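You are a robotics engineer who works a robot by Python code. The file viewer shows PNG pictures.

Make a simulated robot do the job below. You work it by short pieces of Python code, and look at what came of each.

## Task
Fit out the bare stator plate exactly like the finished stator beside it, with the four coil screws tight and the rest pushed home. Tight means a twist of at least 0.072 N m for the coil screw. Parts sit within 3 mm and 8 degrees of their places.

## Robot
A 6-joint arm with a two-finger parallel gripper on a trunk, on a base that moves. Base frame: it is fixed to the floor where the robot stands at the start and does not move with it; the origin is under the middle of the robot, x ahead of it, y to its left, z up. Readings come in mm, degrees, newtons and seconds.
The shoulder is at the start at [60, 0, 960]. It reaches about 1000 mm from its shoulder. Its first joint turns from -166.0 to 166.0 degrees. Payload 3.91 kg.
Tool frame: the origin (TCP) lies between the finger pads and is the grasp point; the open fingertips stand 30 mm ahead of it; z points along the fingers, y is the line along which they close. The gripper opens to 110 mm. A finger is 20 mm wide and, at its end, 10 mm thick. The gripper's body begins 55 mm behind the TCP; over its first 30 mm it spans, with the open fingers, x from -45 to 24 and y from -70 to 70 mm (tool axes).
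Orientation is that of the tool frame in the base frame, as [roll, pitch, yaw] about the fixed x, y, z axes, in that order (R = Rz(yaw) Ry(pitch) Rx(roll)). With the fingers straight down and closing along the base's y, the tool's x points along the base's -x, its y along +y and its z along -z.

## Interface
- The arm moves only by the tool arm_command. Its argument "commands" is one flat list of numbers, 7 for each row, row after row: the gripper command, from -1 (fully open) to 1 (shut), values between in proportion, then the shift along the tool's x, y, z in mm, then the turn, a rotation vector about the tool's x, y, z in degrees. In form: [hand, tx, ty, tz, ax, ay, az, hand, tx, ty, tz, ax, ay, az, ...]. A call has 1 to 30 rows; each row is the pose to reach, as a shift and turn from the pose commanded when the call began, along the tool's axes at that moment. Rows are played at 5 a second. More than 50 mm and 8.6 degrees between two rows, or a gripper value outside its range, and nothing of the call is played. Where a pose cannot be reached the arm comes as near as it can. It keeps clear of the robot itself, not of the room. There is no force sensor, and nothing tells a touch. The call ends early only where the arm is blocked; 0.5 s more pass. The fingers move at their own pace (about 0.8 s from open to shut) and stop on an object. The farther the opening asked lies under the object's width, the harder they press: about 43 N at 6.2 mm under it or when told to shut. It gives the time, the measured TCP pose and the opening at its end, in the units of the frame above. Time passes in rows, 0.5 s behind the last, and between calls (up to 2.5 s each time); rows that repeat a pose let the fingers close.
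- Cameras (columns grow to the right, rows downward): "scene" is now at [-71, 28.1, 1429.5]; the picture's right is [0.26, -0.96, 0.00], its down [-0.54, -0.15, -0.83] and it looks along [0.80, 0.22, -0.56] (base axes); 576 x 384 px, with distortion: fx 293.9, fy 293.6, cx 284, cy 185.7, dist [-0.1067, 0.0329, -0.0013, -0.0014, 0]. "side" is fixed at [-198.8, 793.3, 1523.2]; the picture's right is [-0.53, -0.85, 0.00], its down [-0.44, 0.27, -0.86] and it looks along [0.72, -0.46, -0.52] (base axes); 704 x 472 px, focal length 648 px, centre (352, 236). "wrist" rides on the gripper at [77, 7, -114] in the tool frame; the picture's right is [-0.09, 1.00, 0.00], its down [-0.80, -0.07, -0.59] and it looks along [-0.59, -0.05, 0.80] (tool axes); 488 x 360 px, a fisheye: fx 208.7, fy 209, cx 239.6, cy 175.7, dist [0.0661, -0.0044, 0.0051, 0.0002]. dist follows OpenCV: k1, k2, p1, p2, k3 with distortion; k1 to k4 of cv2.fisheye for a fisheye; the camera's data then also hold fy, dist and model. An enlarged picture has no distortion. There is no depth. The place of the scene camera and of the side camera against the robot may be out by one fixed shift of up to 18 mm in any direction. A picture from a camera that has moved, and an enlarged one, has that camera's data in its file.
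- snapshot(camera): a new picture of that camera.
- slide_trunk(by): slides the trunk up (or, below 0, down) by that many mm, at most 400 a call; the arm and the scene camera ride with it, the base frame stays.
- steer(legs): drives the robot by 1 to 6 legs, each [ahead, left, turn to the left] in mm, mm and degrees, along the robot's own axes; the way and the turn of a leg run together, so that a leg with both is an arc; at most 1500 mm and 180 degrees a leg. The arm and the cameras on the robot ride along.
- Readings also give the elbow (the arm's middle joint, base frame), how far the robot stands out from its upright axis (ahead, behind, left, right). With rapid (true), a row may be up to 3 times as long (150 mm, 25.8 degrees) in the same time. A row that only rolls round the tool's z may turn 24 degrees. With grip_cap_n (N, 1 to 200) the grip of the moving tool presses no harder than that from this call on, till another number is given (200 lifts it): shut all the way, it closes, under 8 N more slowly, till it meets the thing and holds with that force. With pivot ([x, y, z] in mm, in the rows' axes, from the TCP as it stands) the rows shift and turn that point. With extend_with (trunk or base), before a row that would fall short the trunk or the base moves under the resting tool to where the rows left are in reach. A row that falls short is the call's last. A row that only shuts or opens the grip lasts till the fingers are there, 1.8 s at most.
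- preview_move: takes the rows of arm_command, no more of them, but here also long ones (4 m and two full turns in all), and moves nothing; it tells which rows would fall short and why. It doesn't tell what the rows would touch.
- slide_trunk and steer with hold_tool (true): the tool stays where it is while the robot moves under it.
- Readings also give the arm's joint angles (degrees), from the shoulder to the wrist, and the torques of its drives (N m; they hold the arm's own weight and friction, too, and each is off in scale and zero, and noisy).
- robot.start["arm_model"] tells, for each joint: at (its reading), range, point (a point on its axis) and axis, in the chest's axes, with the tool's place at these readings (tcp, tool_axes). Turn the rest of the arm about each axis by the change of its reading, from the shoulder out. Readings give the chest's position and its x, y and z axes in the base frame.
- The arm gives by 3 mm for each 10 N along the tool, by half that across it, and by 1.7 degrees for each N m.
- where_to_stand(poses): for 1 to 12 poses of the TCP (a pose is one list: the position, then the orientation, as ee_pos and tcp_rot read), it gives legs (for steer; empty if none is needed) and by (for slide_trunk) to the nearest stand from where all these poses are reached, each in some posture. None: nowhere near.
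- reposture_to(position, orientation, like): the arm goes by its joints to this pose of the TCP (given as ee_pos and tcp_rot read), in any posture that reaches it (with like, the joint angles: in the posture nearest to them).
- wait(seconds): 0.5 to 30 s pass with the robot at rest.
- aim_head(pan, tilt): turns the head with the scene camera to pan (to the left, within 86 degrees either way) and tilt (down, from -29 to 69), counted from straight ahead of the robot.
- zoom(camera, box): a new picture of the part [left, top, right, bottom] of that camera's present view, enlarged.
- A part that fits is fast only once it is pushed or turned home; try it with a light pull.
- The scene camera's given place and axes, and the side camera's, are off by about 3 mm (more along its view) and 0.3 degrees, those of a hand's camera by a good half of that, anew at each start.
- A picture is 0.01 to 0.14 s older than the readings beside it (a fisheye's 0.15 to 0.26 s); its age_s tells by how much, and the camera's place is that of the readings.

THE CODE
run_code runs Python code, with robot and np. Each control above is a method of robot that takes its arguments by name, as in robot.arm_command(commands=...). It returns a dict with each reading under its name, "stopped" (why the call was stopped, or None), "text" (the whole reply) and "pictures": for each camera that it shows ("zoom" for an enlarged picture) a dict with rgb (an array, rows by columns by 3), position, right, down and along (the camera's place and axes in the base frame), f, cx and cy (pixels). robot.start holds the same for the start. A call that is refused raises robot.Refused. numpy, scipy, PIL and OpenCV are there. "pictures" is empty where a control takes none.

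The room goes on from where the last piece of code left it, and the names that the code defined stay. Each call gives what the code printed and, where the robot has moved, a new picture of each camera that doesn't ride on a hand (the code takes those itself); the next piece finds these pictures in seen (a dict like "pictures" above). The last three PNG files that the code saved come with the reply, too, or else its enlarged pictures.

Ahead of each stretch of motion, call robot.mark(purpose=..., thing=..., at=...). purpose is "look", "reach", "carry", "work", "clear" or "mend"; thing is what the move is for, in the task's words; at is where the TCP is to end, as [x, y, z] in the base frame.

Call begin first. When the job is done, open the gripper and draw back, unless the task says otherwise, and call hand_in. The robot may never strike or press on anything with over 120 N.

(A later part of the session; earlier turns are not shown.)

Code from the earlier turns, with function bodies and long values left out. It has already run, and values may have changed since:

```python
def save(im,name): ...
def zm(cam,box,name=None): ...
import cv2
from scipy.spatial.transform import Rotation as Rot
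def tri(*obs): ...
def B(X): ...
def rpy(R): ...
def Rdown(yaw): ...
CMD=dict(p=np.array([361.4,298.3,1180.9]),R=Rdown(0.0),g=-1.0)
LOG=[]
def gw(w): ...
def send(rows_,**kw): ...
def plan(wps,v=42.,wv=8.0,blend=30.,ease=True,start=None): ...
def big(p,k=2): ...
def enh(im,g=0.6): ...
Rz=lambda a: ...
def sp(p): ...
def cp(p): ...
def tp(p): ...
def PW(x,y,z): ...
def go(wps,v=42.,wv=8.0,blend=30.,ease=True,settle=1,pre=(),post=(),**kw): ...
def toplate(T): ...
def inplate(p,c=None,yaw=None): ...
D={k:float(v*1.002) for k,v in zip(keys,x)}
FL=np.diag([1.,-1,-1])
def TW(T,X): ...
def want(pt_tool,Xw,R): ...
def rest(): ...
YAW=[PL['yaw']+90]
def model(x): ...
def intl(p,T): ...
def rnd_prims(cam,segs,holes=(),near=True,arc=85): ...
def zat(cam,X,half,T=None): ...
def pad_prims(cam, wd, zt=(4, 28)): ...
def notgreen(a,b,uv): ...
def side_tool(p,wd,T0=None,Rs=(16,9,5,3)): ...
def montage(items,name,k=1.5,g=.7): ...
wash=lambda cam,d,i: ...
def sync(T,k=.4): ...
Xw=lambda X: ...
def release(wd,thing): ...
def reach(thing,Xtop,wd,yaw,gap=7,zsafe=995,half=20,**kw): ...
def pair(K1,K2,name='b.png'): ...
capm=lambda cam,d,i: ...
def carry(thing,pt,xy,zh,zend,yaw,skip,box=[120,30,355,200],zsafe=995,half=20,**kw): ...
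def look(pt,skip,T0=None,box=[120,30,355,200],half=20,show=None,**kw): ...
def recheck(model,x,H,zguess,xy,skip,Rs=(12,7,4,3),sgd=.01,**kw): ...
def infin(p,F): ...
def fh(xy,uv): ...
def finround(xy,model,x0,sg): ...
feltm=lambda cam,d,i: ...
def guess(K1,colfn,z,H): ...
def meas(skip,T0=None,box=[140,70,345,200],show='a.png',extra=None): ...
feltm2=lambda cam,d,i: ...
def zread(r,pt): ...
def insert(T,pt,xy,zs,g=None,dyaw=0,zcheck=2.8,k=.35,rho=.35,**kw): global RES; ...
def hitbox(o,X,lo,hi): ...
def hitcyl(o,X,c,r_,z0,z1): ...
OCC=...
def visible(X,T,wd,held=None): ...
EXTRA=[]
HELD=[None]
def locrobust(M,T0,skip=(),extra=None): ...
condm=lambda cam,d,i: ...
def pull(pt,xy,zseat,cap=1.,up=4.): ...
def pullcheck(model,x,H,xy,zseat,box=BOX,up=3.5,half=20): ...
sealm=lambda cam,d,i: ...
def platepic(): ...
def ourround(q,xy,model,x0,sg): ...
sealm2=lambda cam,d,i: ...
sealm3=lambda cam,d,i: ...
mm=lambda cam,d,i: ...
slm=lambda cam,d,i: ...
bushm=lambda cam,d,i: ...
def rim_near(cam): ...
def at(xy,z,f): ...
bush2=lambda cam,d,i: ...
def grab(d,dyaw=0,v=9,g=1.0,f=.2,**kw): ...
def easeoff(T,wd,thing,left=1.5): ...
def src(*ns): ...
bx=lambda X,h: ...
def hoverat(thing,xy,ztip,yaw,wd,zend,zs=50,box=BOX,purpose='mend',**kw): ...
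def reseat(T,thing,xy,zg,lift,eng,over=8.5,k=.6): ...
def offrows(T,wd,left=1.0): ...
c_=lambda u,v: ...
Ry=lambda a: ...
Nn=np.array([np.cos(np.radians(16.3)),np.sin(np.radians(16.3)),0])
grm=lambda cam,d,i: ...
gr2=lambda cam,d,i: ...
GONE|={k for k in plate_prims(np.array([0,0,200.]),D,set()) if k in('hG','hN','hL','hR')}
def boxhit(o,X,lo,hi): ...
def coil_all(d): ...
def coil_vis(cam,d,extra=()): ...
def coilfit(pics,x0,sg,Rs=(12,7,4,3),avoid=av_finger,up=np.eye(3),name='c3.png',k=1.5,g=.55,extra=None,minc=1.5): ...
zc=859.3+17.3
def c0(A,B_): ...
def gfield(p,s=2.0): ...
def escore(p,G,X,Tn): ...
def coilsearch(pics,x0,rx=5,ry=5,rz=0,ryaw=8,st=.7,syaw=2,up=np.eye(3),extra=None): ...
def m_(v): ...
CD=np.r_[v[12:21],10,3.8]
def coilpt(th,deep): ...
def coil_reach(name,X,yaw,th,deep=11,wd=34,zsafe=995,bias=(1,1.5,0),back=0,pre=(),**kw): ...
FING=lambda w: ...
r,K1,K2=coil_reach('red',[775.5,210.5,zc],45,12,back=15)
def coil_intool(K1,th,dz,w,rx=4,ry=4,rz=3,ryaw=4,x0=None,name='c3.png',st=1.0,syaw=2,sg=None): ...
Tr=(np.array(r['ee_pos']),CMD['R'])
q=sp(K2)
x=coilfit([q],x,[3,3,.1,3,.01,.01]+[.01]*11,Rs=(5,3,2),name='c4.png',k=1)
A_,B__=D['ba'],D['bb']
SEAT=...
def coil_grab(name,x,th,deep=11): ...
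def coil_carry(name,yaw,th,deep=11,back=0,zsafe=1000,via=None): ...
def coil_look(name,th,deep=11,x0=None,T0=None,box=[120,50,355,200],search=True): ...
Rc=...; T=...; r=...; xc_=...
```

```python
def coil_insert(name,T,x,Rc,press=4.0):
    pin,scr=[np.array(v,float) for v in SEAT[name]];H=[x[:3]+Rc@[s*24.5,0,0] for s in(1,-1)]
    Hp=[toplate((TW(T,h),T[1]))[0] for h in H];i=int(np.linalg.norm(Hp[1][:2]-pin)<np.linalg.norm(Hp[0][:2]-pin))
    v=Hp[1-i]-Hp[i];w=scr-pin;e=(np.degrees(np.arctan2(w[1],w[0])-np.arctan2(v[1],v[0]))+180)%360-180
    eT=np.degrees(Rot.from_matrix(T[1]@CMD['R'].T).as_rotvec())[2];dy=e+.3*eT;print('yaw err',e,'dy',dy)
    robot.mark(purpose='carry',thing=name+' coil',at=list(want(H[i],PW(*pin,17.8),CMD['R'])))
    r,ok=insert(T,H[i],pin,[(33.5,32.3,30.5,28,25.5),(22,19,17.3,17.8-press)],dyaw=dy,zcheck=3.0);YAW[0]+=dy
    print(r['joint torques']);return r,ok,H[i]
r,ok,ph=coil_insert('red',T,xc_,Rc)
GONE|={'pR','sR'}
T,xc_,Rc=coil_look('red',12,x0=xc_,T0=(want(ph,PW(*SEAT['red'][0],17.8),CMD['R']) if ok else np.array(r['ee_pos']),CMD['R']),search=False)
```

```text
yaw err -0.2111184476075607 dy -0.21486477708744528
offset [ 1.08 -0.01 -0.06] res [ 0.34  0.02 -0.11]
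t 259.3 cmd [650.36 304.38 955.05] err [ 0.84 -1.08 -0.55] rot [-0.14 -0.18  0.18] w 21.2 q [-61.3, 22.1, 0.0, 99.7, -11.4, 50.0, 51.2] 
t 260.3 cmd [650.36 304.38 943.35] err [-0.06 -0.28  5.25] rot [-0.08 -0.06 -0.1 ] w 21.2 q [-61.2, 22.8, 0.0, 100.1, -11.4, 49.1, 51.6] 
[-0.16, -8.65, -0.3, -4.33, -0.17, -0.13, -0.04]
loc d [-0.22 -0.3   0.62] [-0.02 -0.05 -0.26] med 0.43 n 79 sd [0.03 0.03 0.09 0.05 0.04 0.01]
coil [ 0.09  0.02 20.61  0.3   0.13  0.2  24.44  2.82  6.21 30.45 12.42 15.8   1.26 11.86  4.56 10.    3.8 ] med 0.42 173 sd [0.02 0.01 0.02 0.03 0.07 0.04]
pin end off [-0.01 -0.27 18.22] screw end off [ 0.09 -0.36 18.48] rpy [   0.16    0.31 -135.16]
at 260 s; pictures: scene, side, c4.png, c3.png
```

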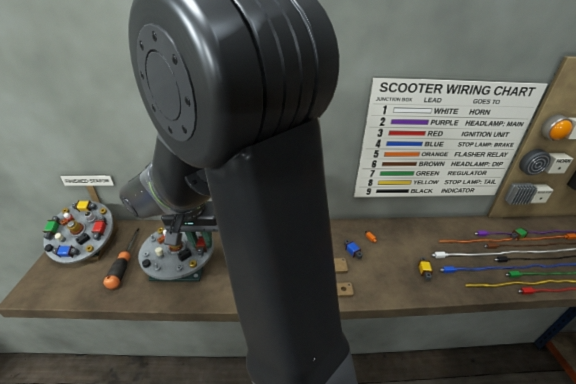

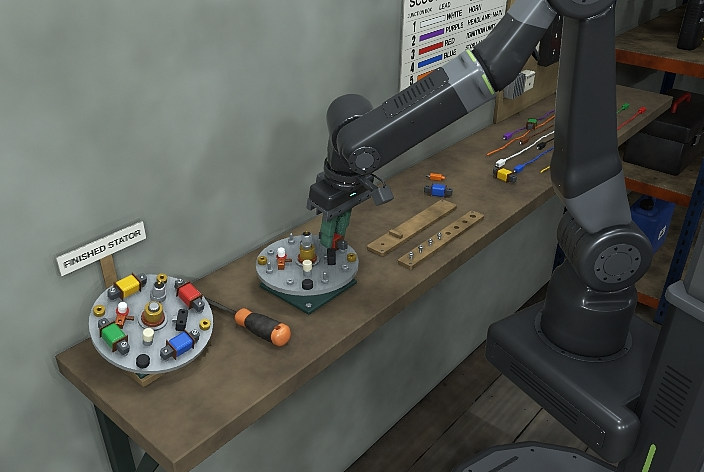

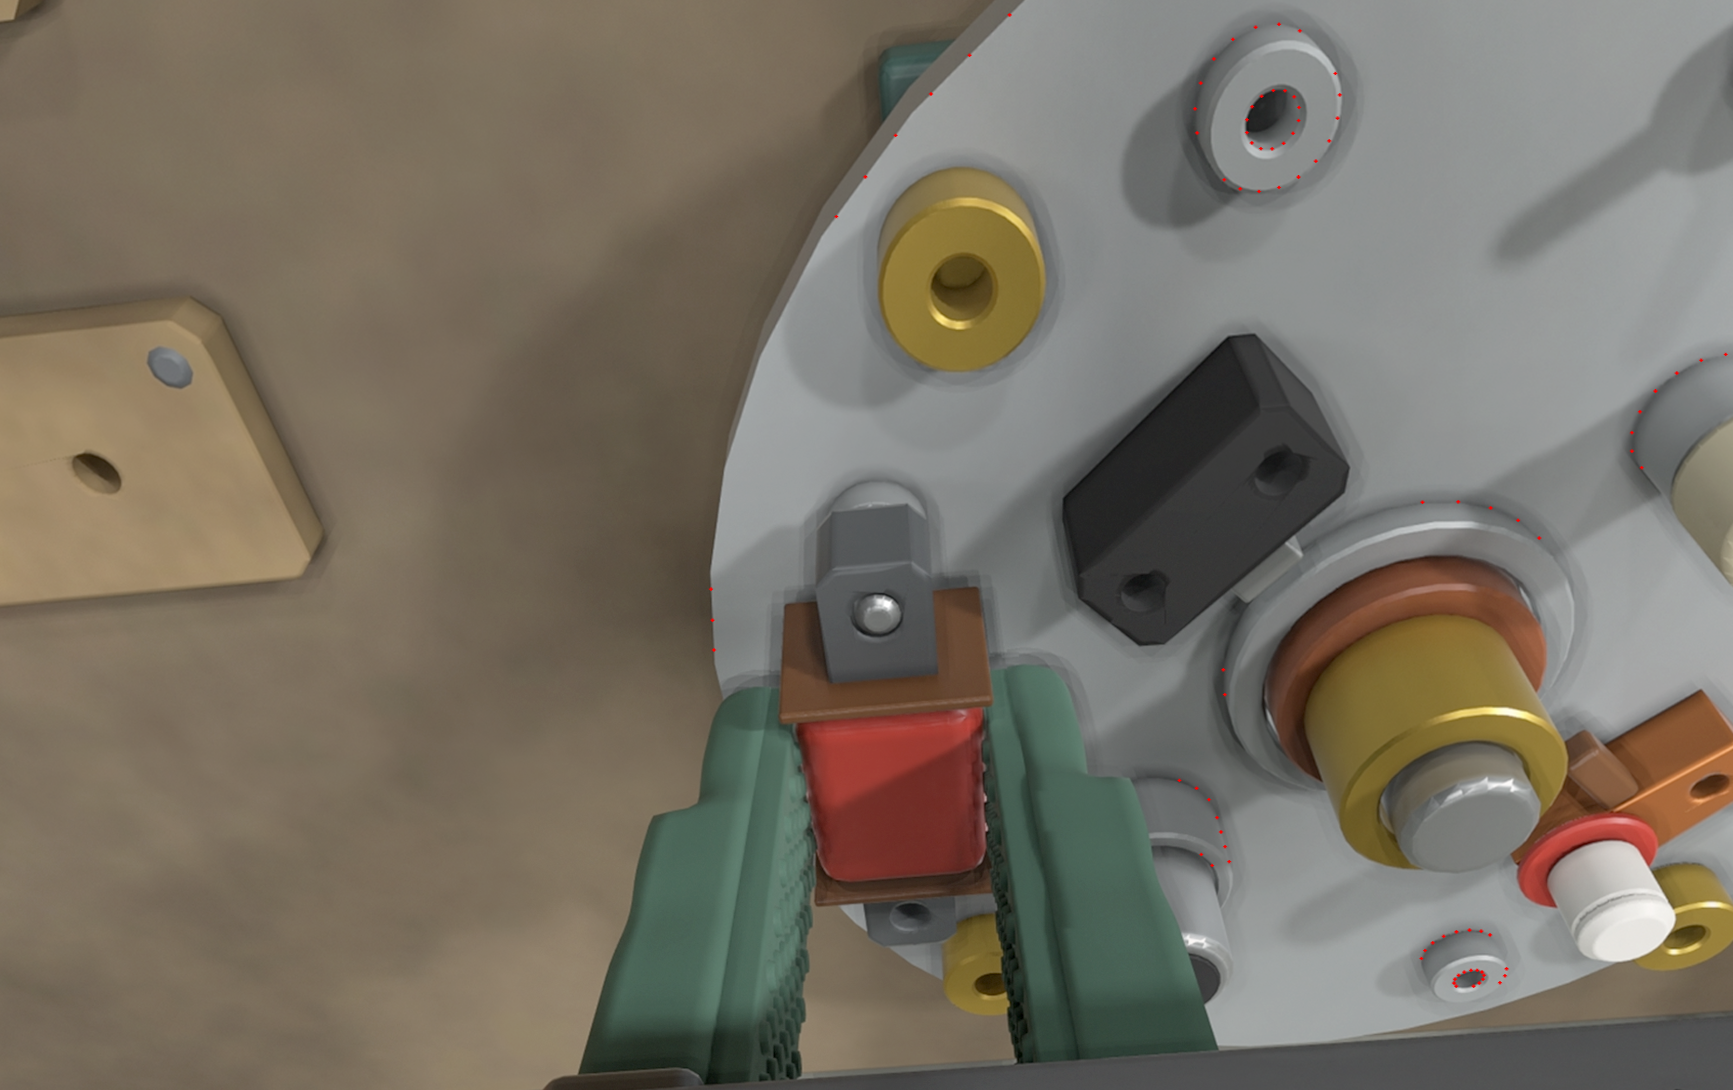

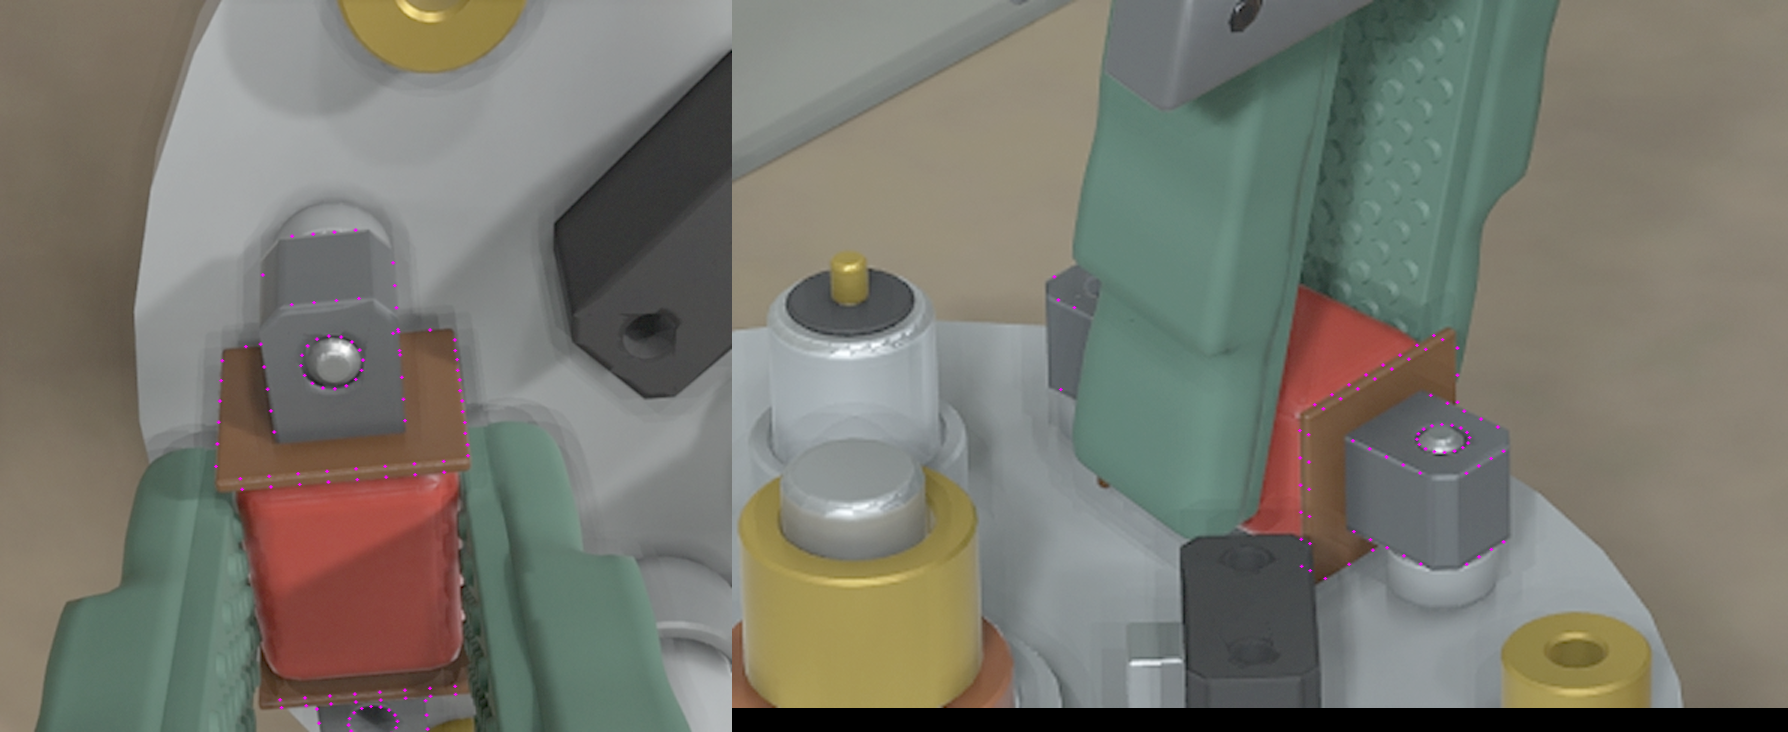

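```python
def coil_done(name,T):
    c=np.mean(SEAT[name],0);ang=np.degrees(np.arctan2(c[1],c[0]))
    OCC.append(('b',ang,(51.8,-16.2,0),(76.2,16.2,23.2)));OCC.append(('b',ang,(57.5,-31,4),(70.5,31,18.6)));HELD[0]=None
    return easeoff(T,28,name+' coil',left=1.5)
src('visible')
r=coil_done('red',T)
r,K1,K2=coil_reach('blue',[784,-38.2,zc],43.3,0,deep=9)
xc_=coil_intool(K1,0,21.6,33.4)
qP=platepic();save(qP['rgb'],'c4.png')
```

```text
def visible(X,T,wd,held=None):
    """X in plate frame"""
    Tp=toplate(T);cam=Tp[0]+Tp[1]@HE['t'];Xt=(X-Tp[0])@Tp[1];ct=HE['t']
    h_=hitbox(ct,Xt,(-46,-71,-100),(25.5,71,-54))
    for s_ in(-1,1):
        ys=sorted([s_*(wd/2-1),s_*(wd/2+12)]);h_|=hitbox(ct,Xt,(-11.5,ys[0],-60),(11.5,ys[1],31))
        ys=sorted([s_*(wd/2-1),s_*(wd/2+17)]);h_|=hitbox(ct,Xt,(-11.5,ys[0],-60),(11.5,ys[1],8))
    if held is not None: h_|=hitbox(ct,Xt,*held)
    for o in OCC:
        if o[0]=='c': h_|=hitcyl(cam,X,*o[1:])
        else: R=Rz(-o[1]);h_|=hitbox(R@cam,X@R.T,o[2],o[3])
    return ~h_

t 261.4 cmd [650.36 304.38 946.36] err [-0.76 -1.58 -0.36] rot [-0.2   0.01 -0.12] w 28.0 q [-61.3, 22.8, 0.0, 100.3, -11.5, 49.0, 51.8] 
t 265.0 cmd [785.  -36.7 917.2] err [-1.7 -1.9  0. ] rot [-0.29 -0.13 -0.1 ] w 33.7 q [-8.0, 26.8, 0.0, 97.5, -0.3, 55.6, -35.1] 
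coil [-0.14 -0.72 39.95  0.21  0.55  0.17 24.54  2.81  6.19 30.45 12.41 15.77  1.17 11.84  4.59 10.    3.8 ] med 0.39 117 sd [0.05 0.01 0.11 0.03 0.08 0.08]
at 266 s; pictures: scene, side, c3.png, c4.png
```

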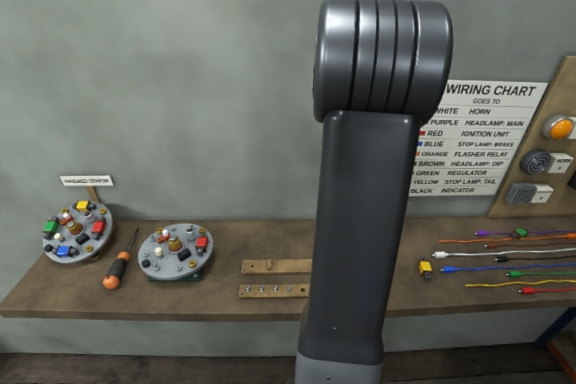

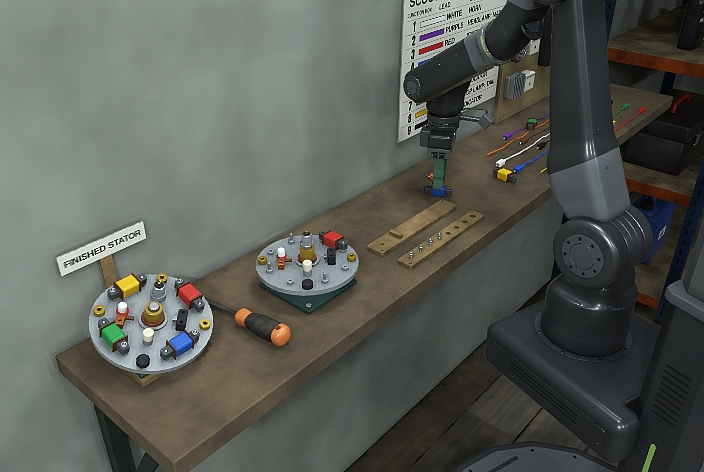

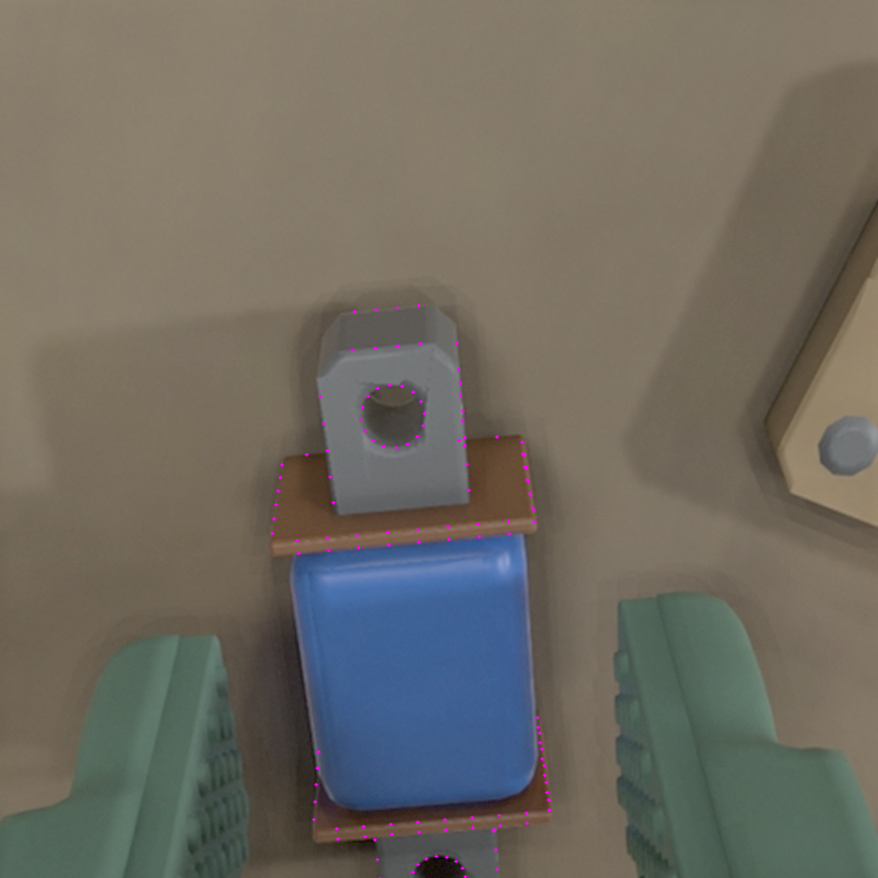

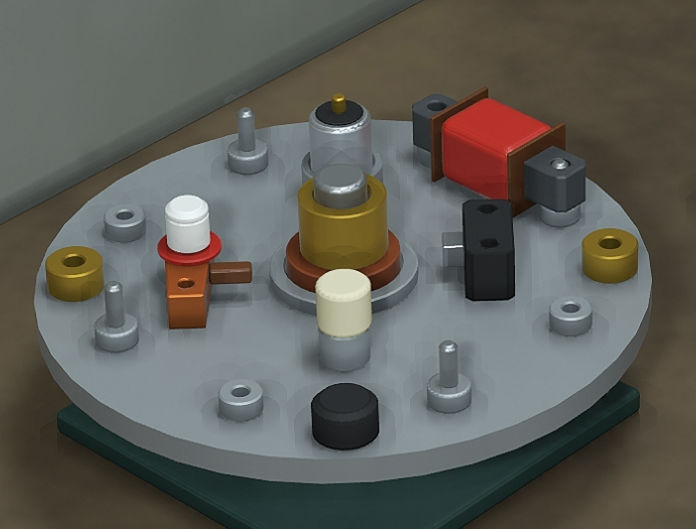

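```python
PLC={}
def addcoil(name,q=None,show='c5.png'):
    c=np.mean(SEAT[name],0);ang=np.degrees(np.arctan2(c[1],c[0]))
    q=q or inplate(sp(zat('side',PW(*c,12),18)))
    x=coilfit([q],np.r_[c,18.2,ang+90,0,0,CD],[1,1,.03,2,.01,.01]+[.01]*11,Rs=(5,3,2),name=show,k=1.3)
    R=Rz(x[3]);print(name,'pin off',(x[:3]+R@[-24.5,0,0])[:2]-SEAT[name][0],'screw off',(x[:3]+R@[24.5,0,0])[:2]-SEAT[name][1]);PLC[name]=x;return x
def usecoil(name):
    c=np.mean(SEAT[name],0);ang=np.degrees(np.arctan2(c[1],c[0]))
    OCC[:]=[o for o in OCC if not(o[0]=='b' and abs(o[1]-ang)<.01)]
    for lo,hi in (((53,-15,1.5),(75,15,21.8)),((58.6,-29.6,0),(69.4,29.6,17.4)),((52.7,15,1.5),(75.3,15.3,22.3)),((52.7,-15.3,1.5),(75.3,-15,22.3))): OCC.append(('b',ang,lo,hi))
    def f(cam):
        x=PLC[name];R=Rz(x[3]);X,Tn=coil_all(CD);v=coil_vis(R.T@(cam-x[:3]),CD)&(X[:,2]>-1);return X[v]@R.T+x[:3],Tn[v]@R.T
    EXTRA.append(f)
CD=np.array([24.5,2.82,6.2,30.45,12.4,15.78,1.18,11.85,4.58,10.9,3.8])
x=addcoil('red');usecoil('red')
EXTRA.append(at((-75,0),11.0,lambda cam:gr2(cam,[8.91,11.05],1)))
Cr=zm('scene',[480,130,576,250]);Sr=zm('side',[480,30,570,140])
save(np.hstack([enh(cv2.resize(p['rgb'],None,fx=800/p['rgb'].shape[0],fy=800/p['rgb'].shape[0],interpolation=cv2.INTER_CUBIC)) for p in (Cr,Sr)]),'c4.png');print(Cr['rgb'].shape,Sr['rgb'].shape)
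```

```text
coil [ 45.17 -45.49  18.2   44.92  -0.    -0.    24.49   2.83   6.2   30.46  12.39  15.78   1.19  11.84   4.59  10.9    3.8 ] med 0.71 119 sd [0.05 0.01 0.03 0.03 0.01 0.01]
red pin off [-0.12 -0.21] screw off [-0.06 -0.25]
(384, 576, 3) (472, 704, 3)
at 266 s; pictures: c5.png
```

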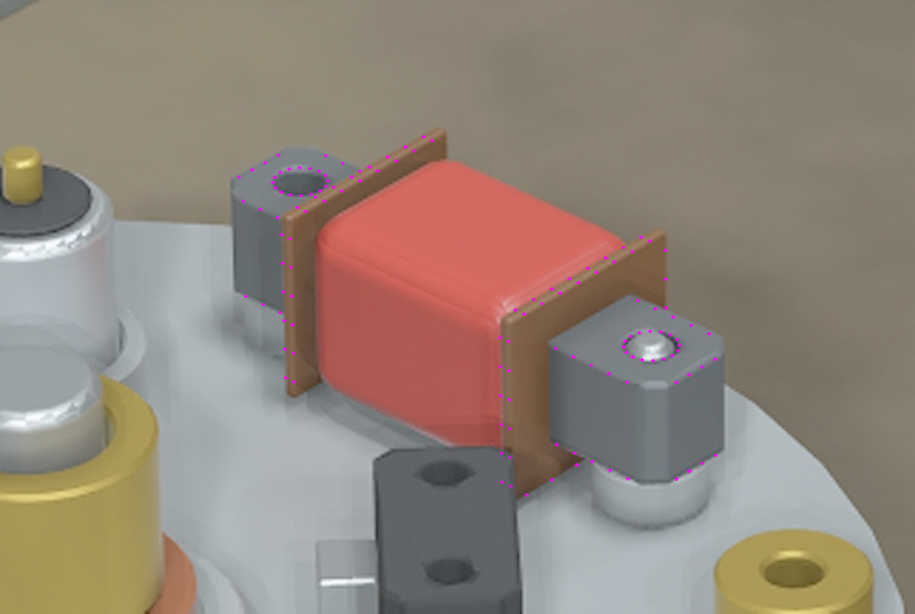

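View /workdir/runs/start0/c4.png

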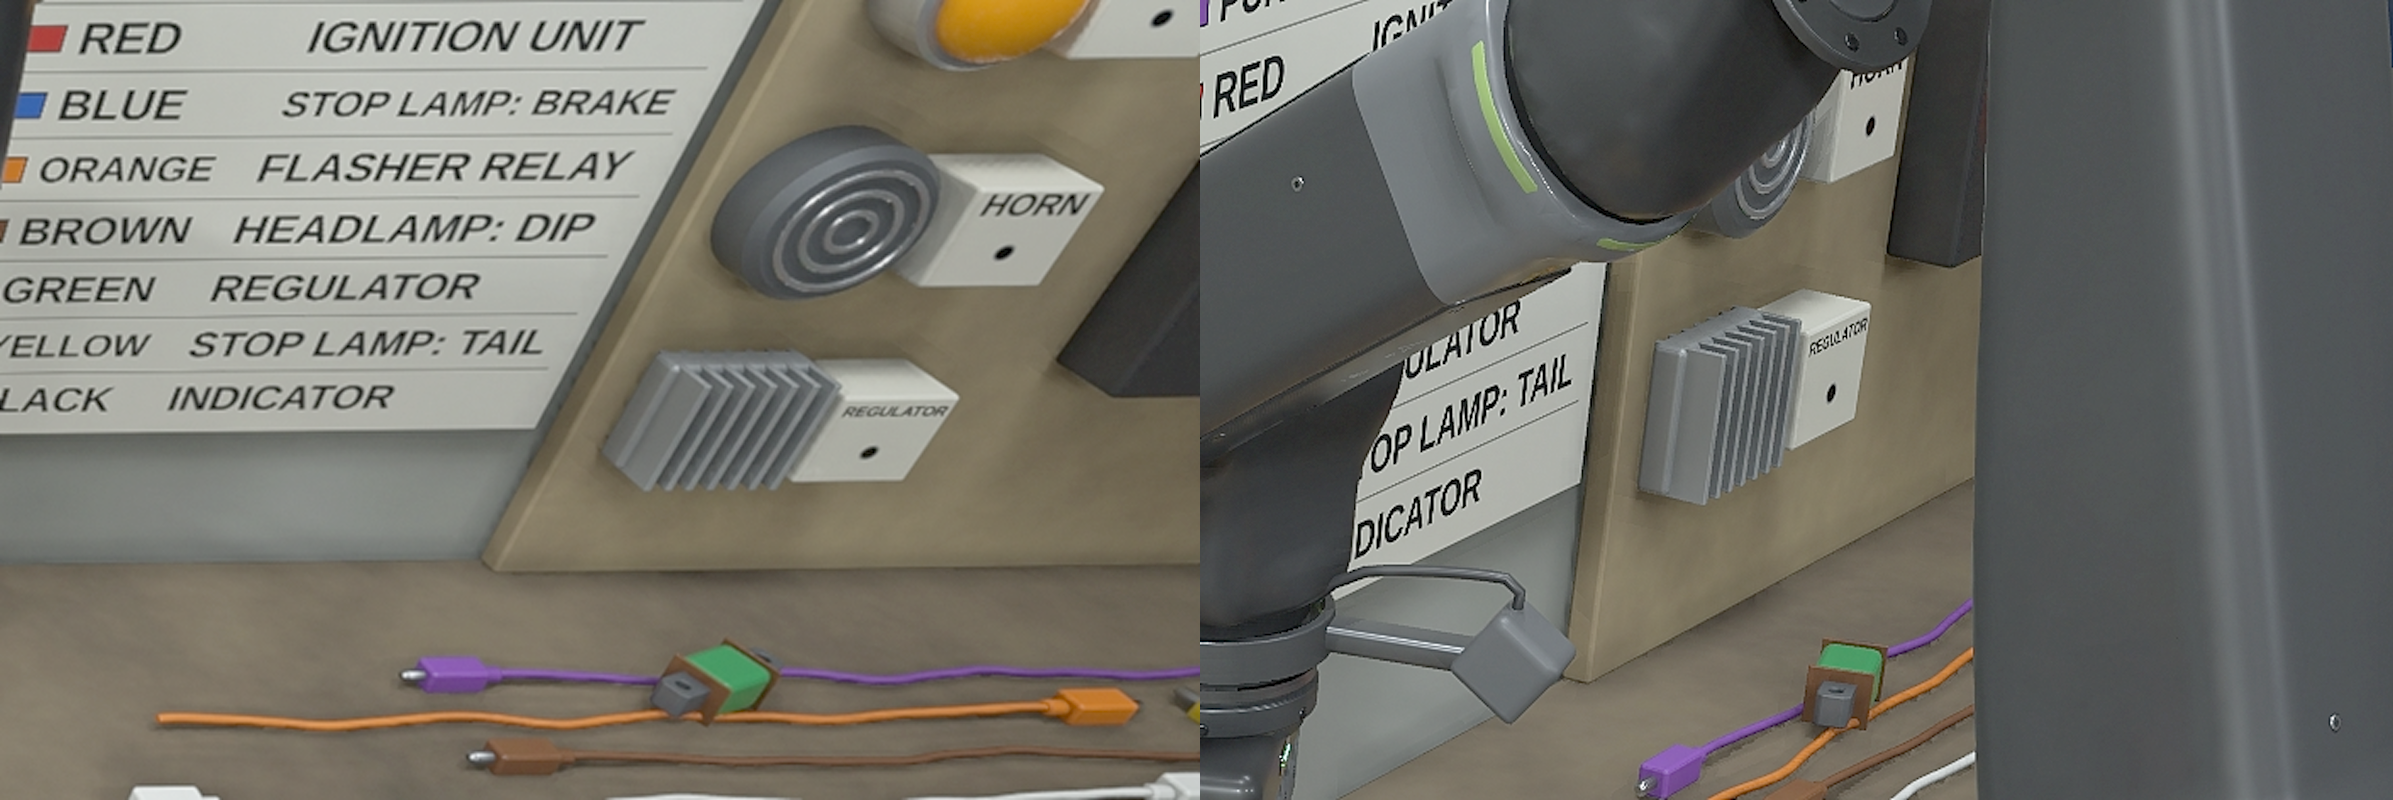

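```python
k1=384/800;k2=472/800;qc=cp(Cr);qs=sp(Sr)
for n,(a,b) in dict(fintop=((712,388),(1722,352)),finbot=((648,492),(1704,504)),boxtr=((959,397),(1870,303)),horn=((845,232),(1773,150)),hornbox=((1004,253),(1870,126))).items():
    X,e=tri((qc,a[0]*k1,a[1]*k1),(qs,(b[0]-1200)*k2,b[1]*k2));print(n,B(X).round(0),e)
r=coil_grab('blue',xc_,0,deep=9)
if 19<r['gripper_width']<23 and not r['stopped']:
    r=coil_carry('blue',106.8,0,deep=9)
    T,xc_,Rc=coil_look('blue',0,deep=9)
```

```text
fintop [ 847. -740.  981.] [1.94, 1.94]
finbot [ 845. -737.  926.] [1.36, 1.36]
boxtr [ 846. -851.  976.] [1.06, 1.06]
horn [ 852. -764. 1052.] [1.15, 1.15]
hornbox [ 846. -828. 1048.] [0.65, 0.65]
t 267.3 cmd [785.6  -37.13 898.25] err [-0.4  -1.17  1.25] rot [-0.28  0.01 -0.31] w 21.0 q [-8.0, 28.7, 0.0, 98.3, -0.3, 53.1, -35.1] 
t 271.5 cmd [574.9  348.37 964.84] err [-1.3   0.13  0.56] rot [-0.32  0.01 -0.5 ] w 21.0 q [-69.0, 23.9, 0.0, 92.1, -0.1, 64.2, -37.4] 
loc d [-0.68  0.99 -0.59] [-0.45 -0.06 -0.48] med 0.48 n 164 sd [0.03 0.02 0.07 0.02 0.04 0.01]
coil [ 0.79  0.11 21.89  0.51  0.33  0.1  24.48  2.85  6.19 30.44 12.39 15.76  1.19 11.82  4.6  10.9   3.8 ] med 0.36 162 sd [0.01 0.01 0.02 0.03 0.07 0.06]
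pin end off [-0.51 -0.24 32.88] screw end off [-0.48 -0.22 33.18] rpy [  0.25  -0.35 -44.96]
at 272 s; pictures: scene, side, c4.png, c3.png
```

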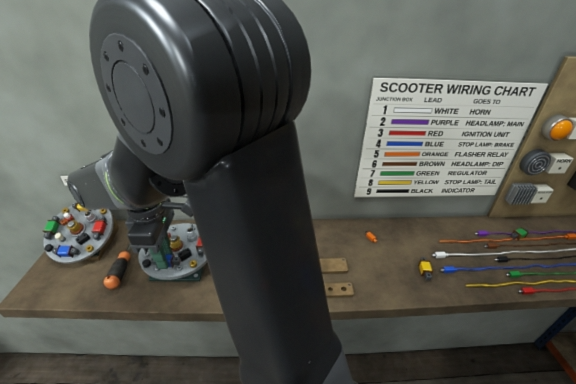

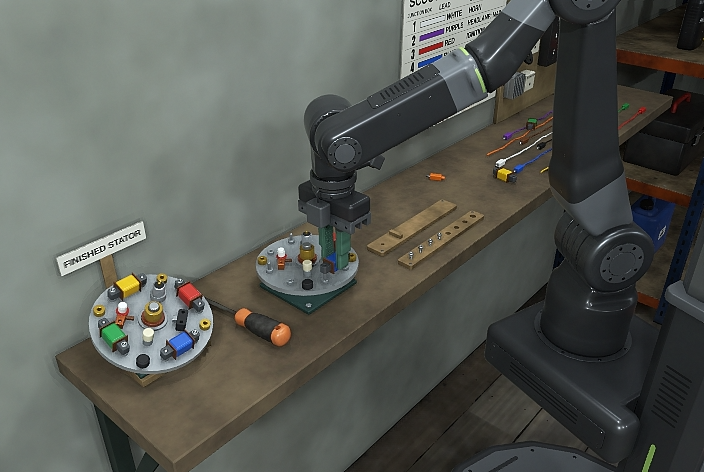

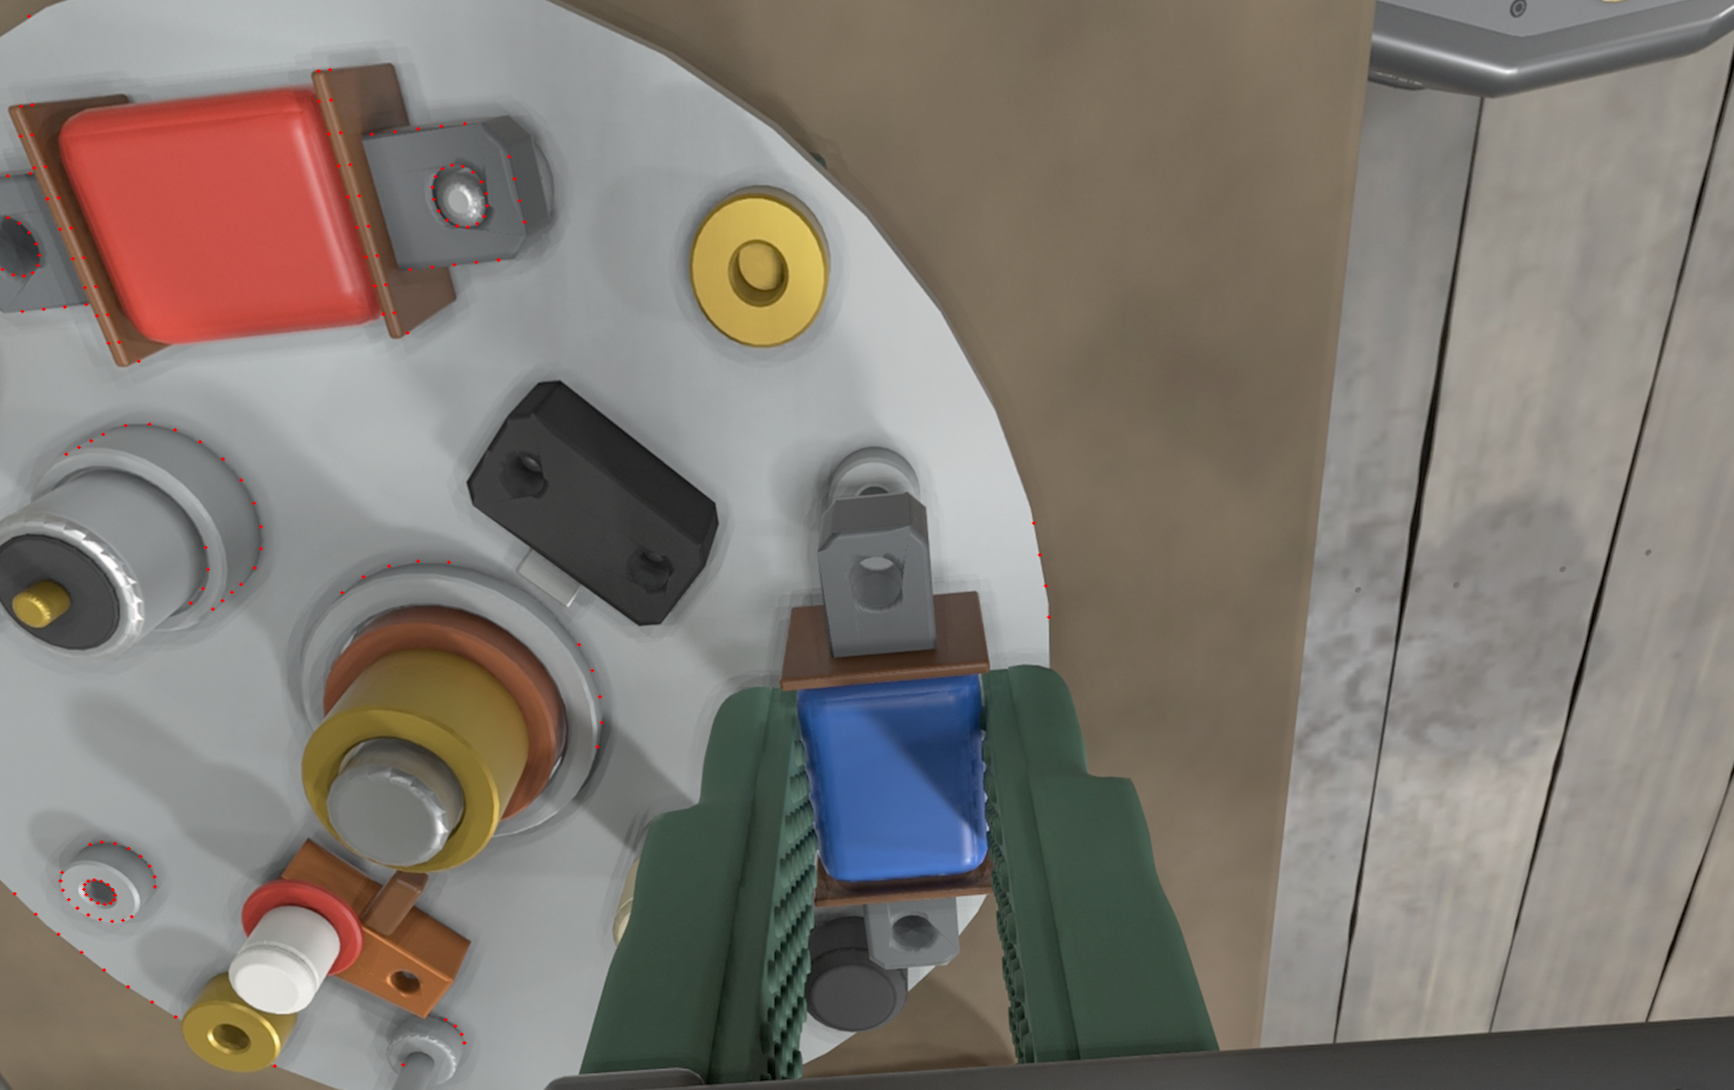

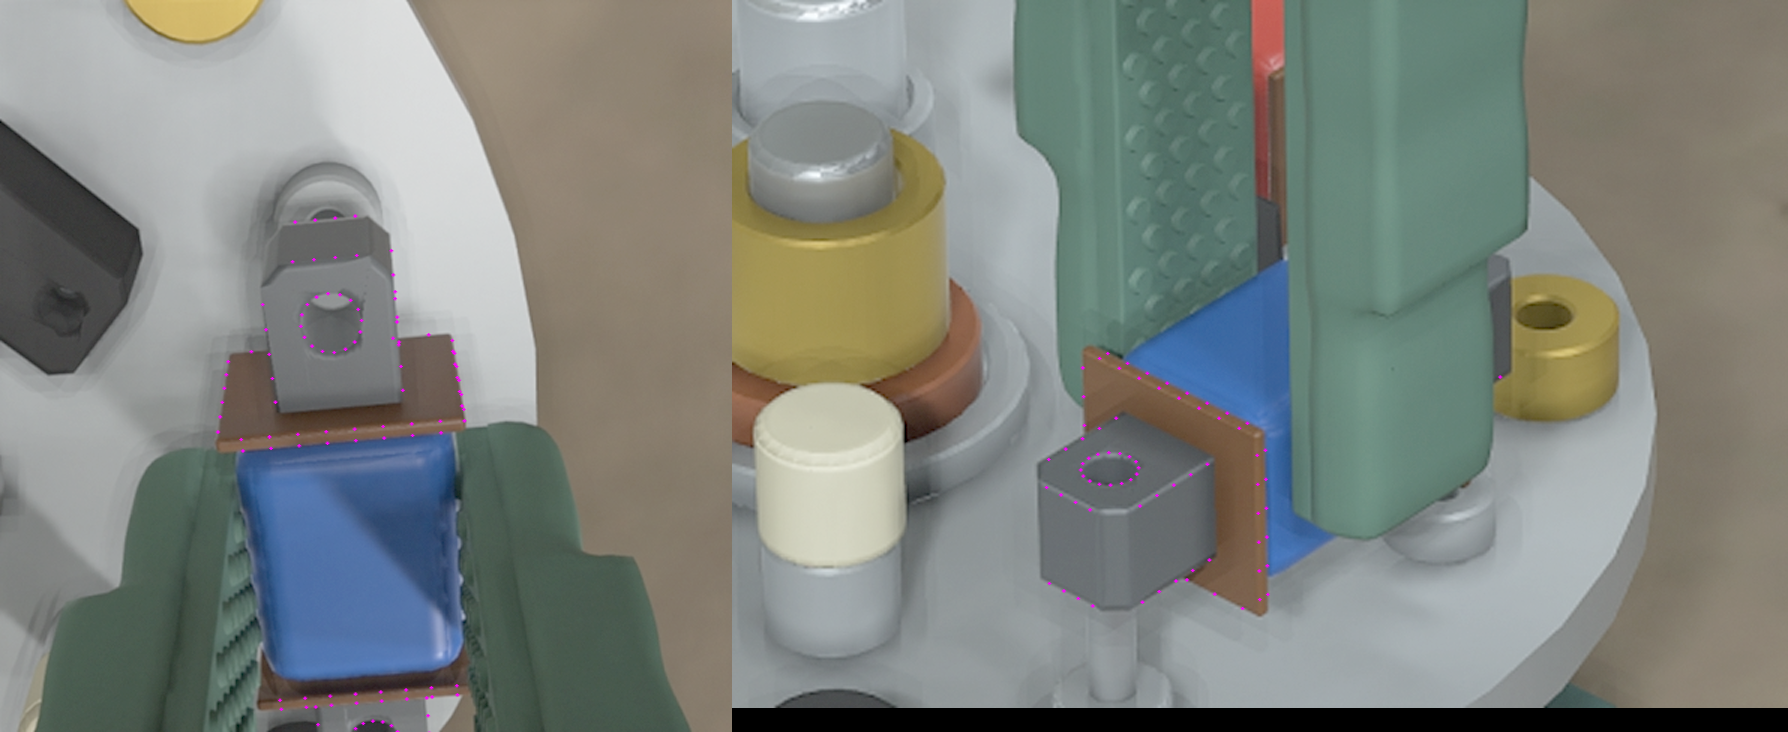

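```python
def coil_insert(name,T,x,Rc,press=4.0):
    pin,scr=[np.array(v,float) for v in SEAT[name]];H=[x[:3]+Rc@[s*24.5,0,0] for s in(1,-1)]
    Hp=[toplate((TW(T,h),T[1]))[0] for h in H];i=int(np.linalg.norm(Hp[1][:2]-pin)<np.linalg.norm(Hp[0][:2]-pin))
    v=Hp[1-i]-Hp[i];w=scr-pin;e=(np.degrees(np.arctan2(w[1],w[0])-np.arctan2(v[1],v[0]))+180)%360-180
    eT=np.degrees(Rot.from_matrix(T[1]@CMD['R'].T).as_rotvec())[2];dy=e+.2*eT;print('yaw err',e,'dy',dy);z0=min(33.5,Hp[i][2]-.2)
    robot.mark(purpose='carry',thing=name+' coil',at=list(want(H[i],PW(*pin,18.2),CMD['R'])))
    r,ok=insert(T,H[i],pin,[(z0,z0-1,30.3,28,25.5),(22,19,17.5,18.2-press)],dyaw=dy,zcheck=3.0);YAW[0]+=dy
    print(r['joint torques']);return r,ok,H[i]
r,ok,ph=coil_insert('blue',T,xc_,Rc)
GONE|={'pB','sB'}
T,xc_,Rc=coil_look('blue',0,deep=9,x0=xc_,T0=(want(ph,PW(*SEAT['blue'][0],18.2),CMD['R']) if ok else np.array(r['ee_pos']),CMD['R']),search=False)
```

```text
yaw err -0.0422939894432659 dy -0.13778897045564
offset [-0.68  0.99 -0.59] res [ 0.01  0.14 -0.28]
t 273.3 cmd [574.88 349.09 957.  ] err [-0.28 -0.69 -1.  ] rot [-0.23  0.02 -0.17] w 21.0 q [-68.9, 24.6, 0.0, 92.6, 0.0, 62.9, -37.6] 
t 274.4 cmd [574.88 349.09 945.7 ] err [ 0.52 -0.79  4.4 ] rot [-0.14 -0.27 -0.17] w 21.0 q [-69.0, 25.2, 0.0, 93.1, -0.2, 61.8, -37.5] 
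[-0.46, -9.03, -0.52, -4.32, -0.41, -0.35, 0.14]
loc d [ 0.1   0.03 -0.28] [-0.43 -0.29 -0.21] med 0.57 n 125 sd [0.04 0.02 0.12 0.03 0.06 0.01]
coil [ 0.89  0.11 21.71  0.28  0.52  0.15 24.46  2.83  6.17 30.42 12.39 15.75  1.21 11.8   4.61 10.9   3.8 ] med 0.37 161 sd [0.01 0.01 0.02 0.03 0.07 0.05]
pin end off [ 0.45  0.05 17.92] screw end off [ 0.35 -0.05 18.29] rpy [  0.66  -0.43 -45.16]
at 274 s; pictures: scene, side, c4.png, c3.png
```

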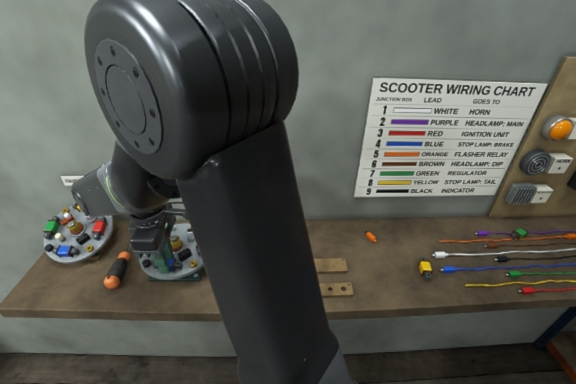

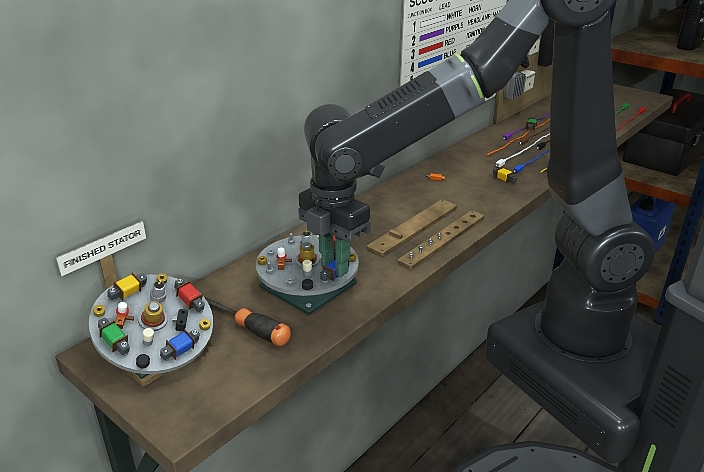

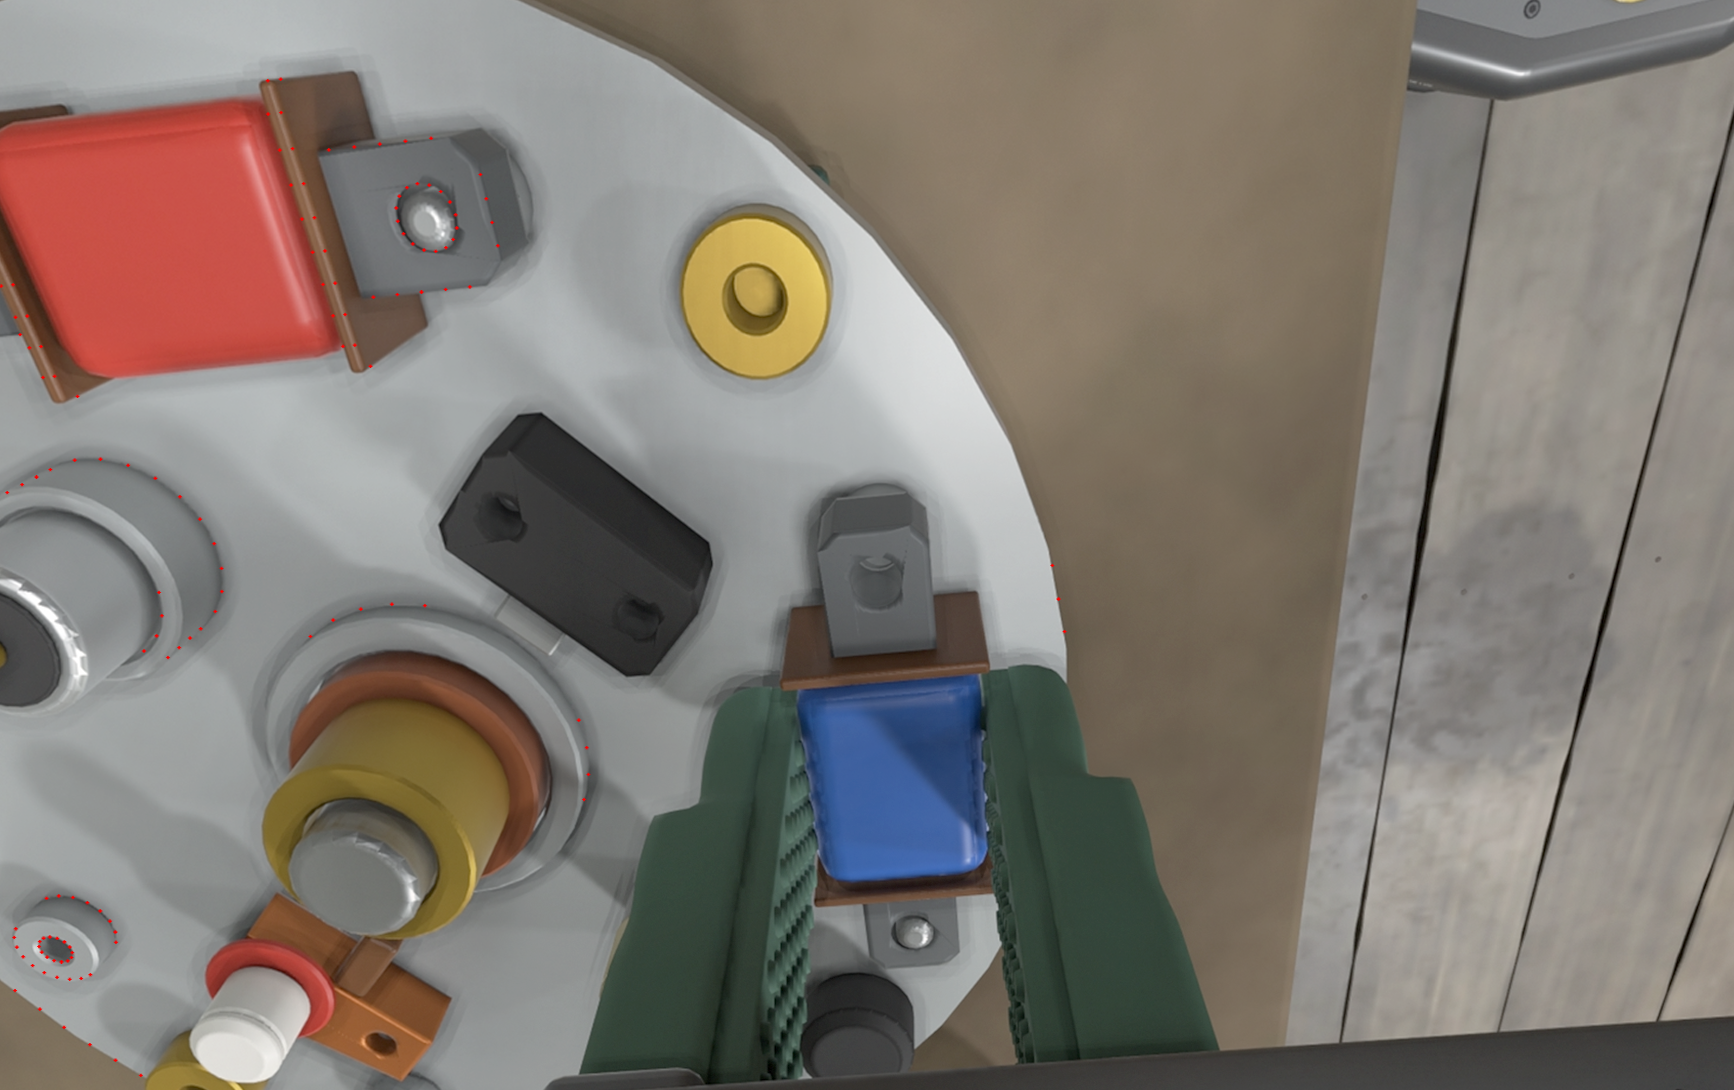

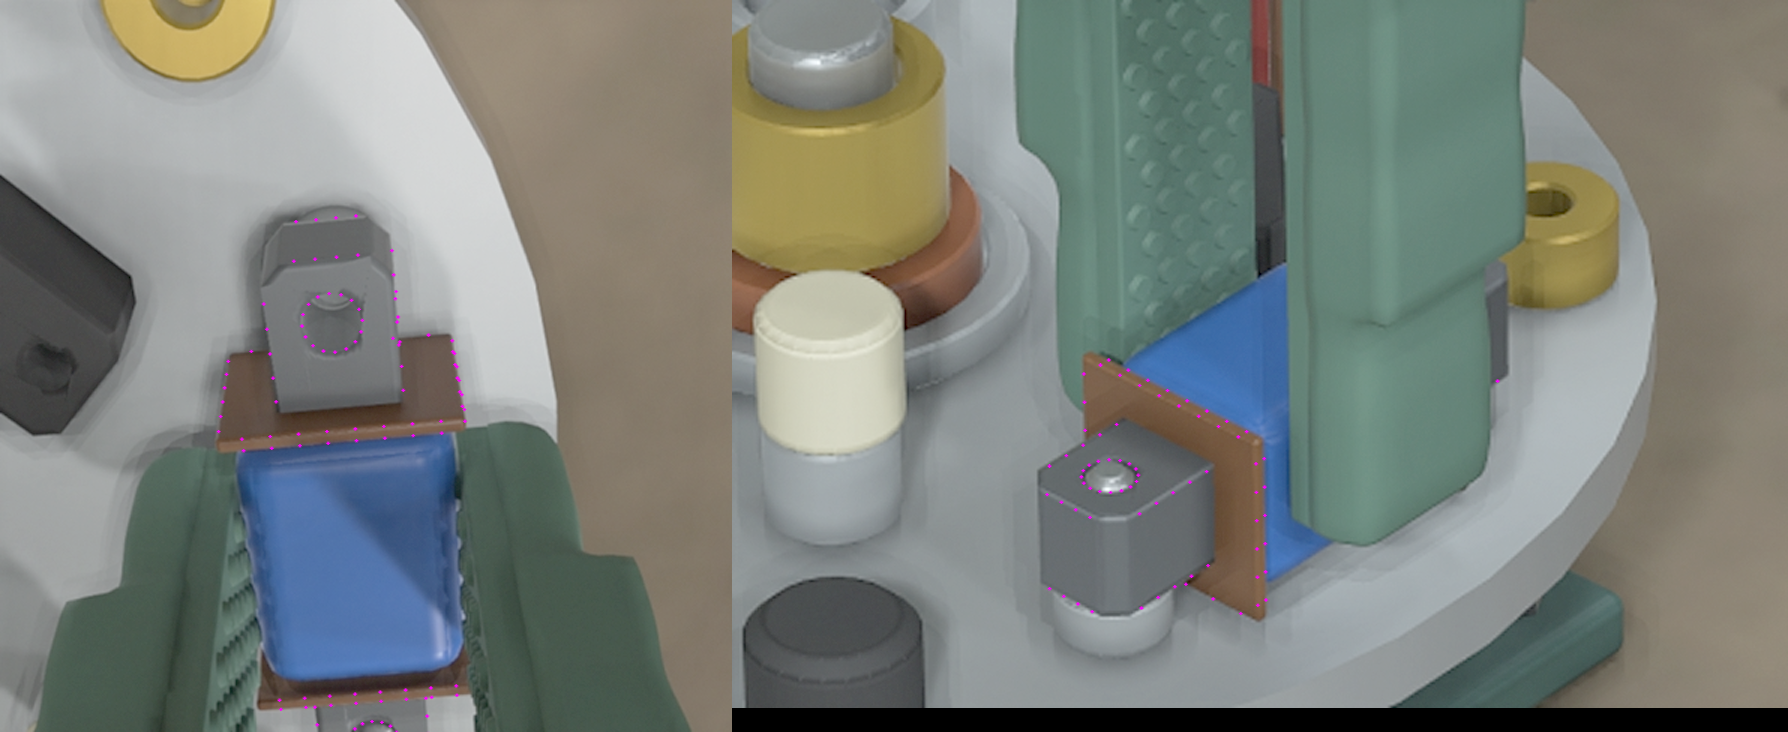

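```python
r=coil_done('blue',T)
r,K1,K2=coil_reach('yellow',[764.2,-214.3,zc],8.2,0,deep=9,wd=31,bias=(2,2,0))
xc_=coil_intool(K1,0,21.6,30.6)
x=addcoil('blue');usecoil('blue')
K=zm('wrist',[160,60,300,200]);save(enh(big(K,1.5)),'c6.png')
```

```text
t 275.5 cmd [574.88 349.09 947.64] err [ 1.02 -0.09 -2.14] rot [-0.27 -0.2  -0.17] w 28.2 q [-68.9, 25.4, 0.0, 93.3, -0.2, 61.4, -37.5] 
t 280.0 cmd [ 766.2 -212.3  917.2] err [ 1.8 -1.1  1. ] rot [0.2  0.03 0.1 ] w 31.1 q [15.7, 29.0, 0.0, 93.5, 0.1, 57.5, -24.1] 
coil [ 3.01 -0.36 41.65 -0.04  0.03  0.03 24.5   2.79  6.19 30.43 12.4  15.81  1.17 11.88  4.56 10.9   3.8 ] med 0.32 131 sd [0.05 0.01 0.1  0.02 0.07 0.07]
coil [-45.11 -45.27  18.2  -44.95   0.    -0.    24.49   2.82   6.21  30.45  12.39  15.8    1.19  11.84   4.59  10.9    3.8 ] med 0.65 122 sd [0.05 0.01 0.03 0.03 0.01 0.01]
blue pin off [ 0.13 -0.03] screw off [ 0.16 -0.  ]
at 281 s; pictures: scene, side, c3.png, c5.png, c6.png
```

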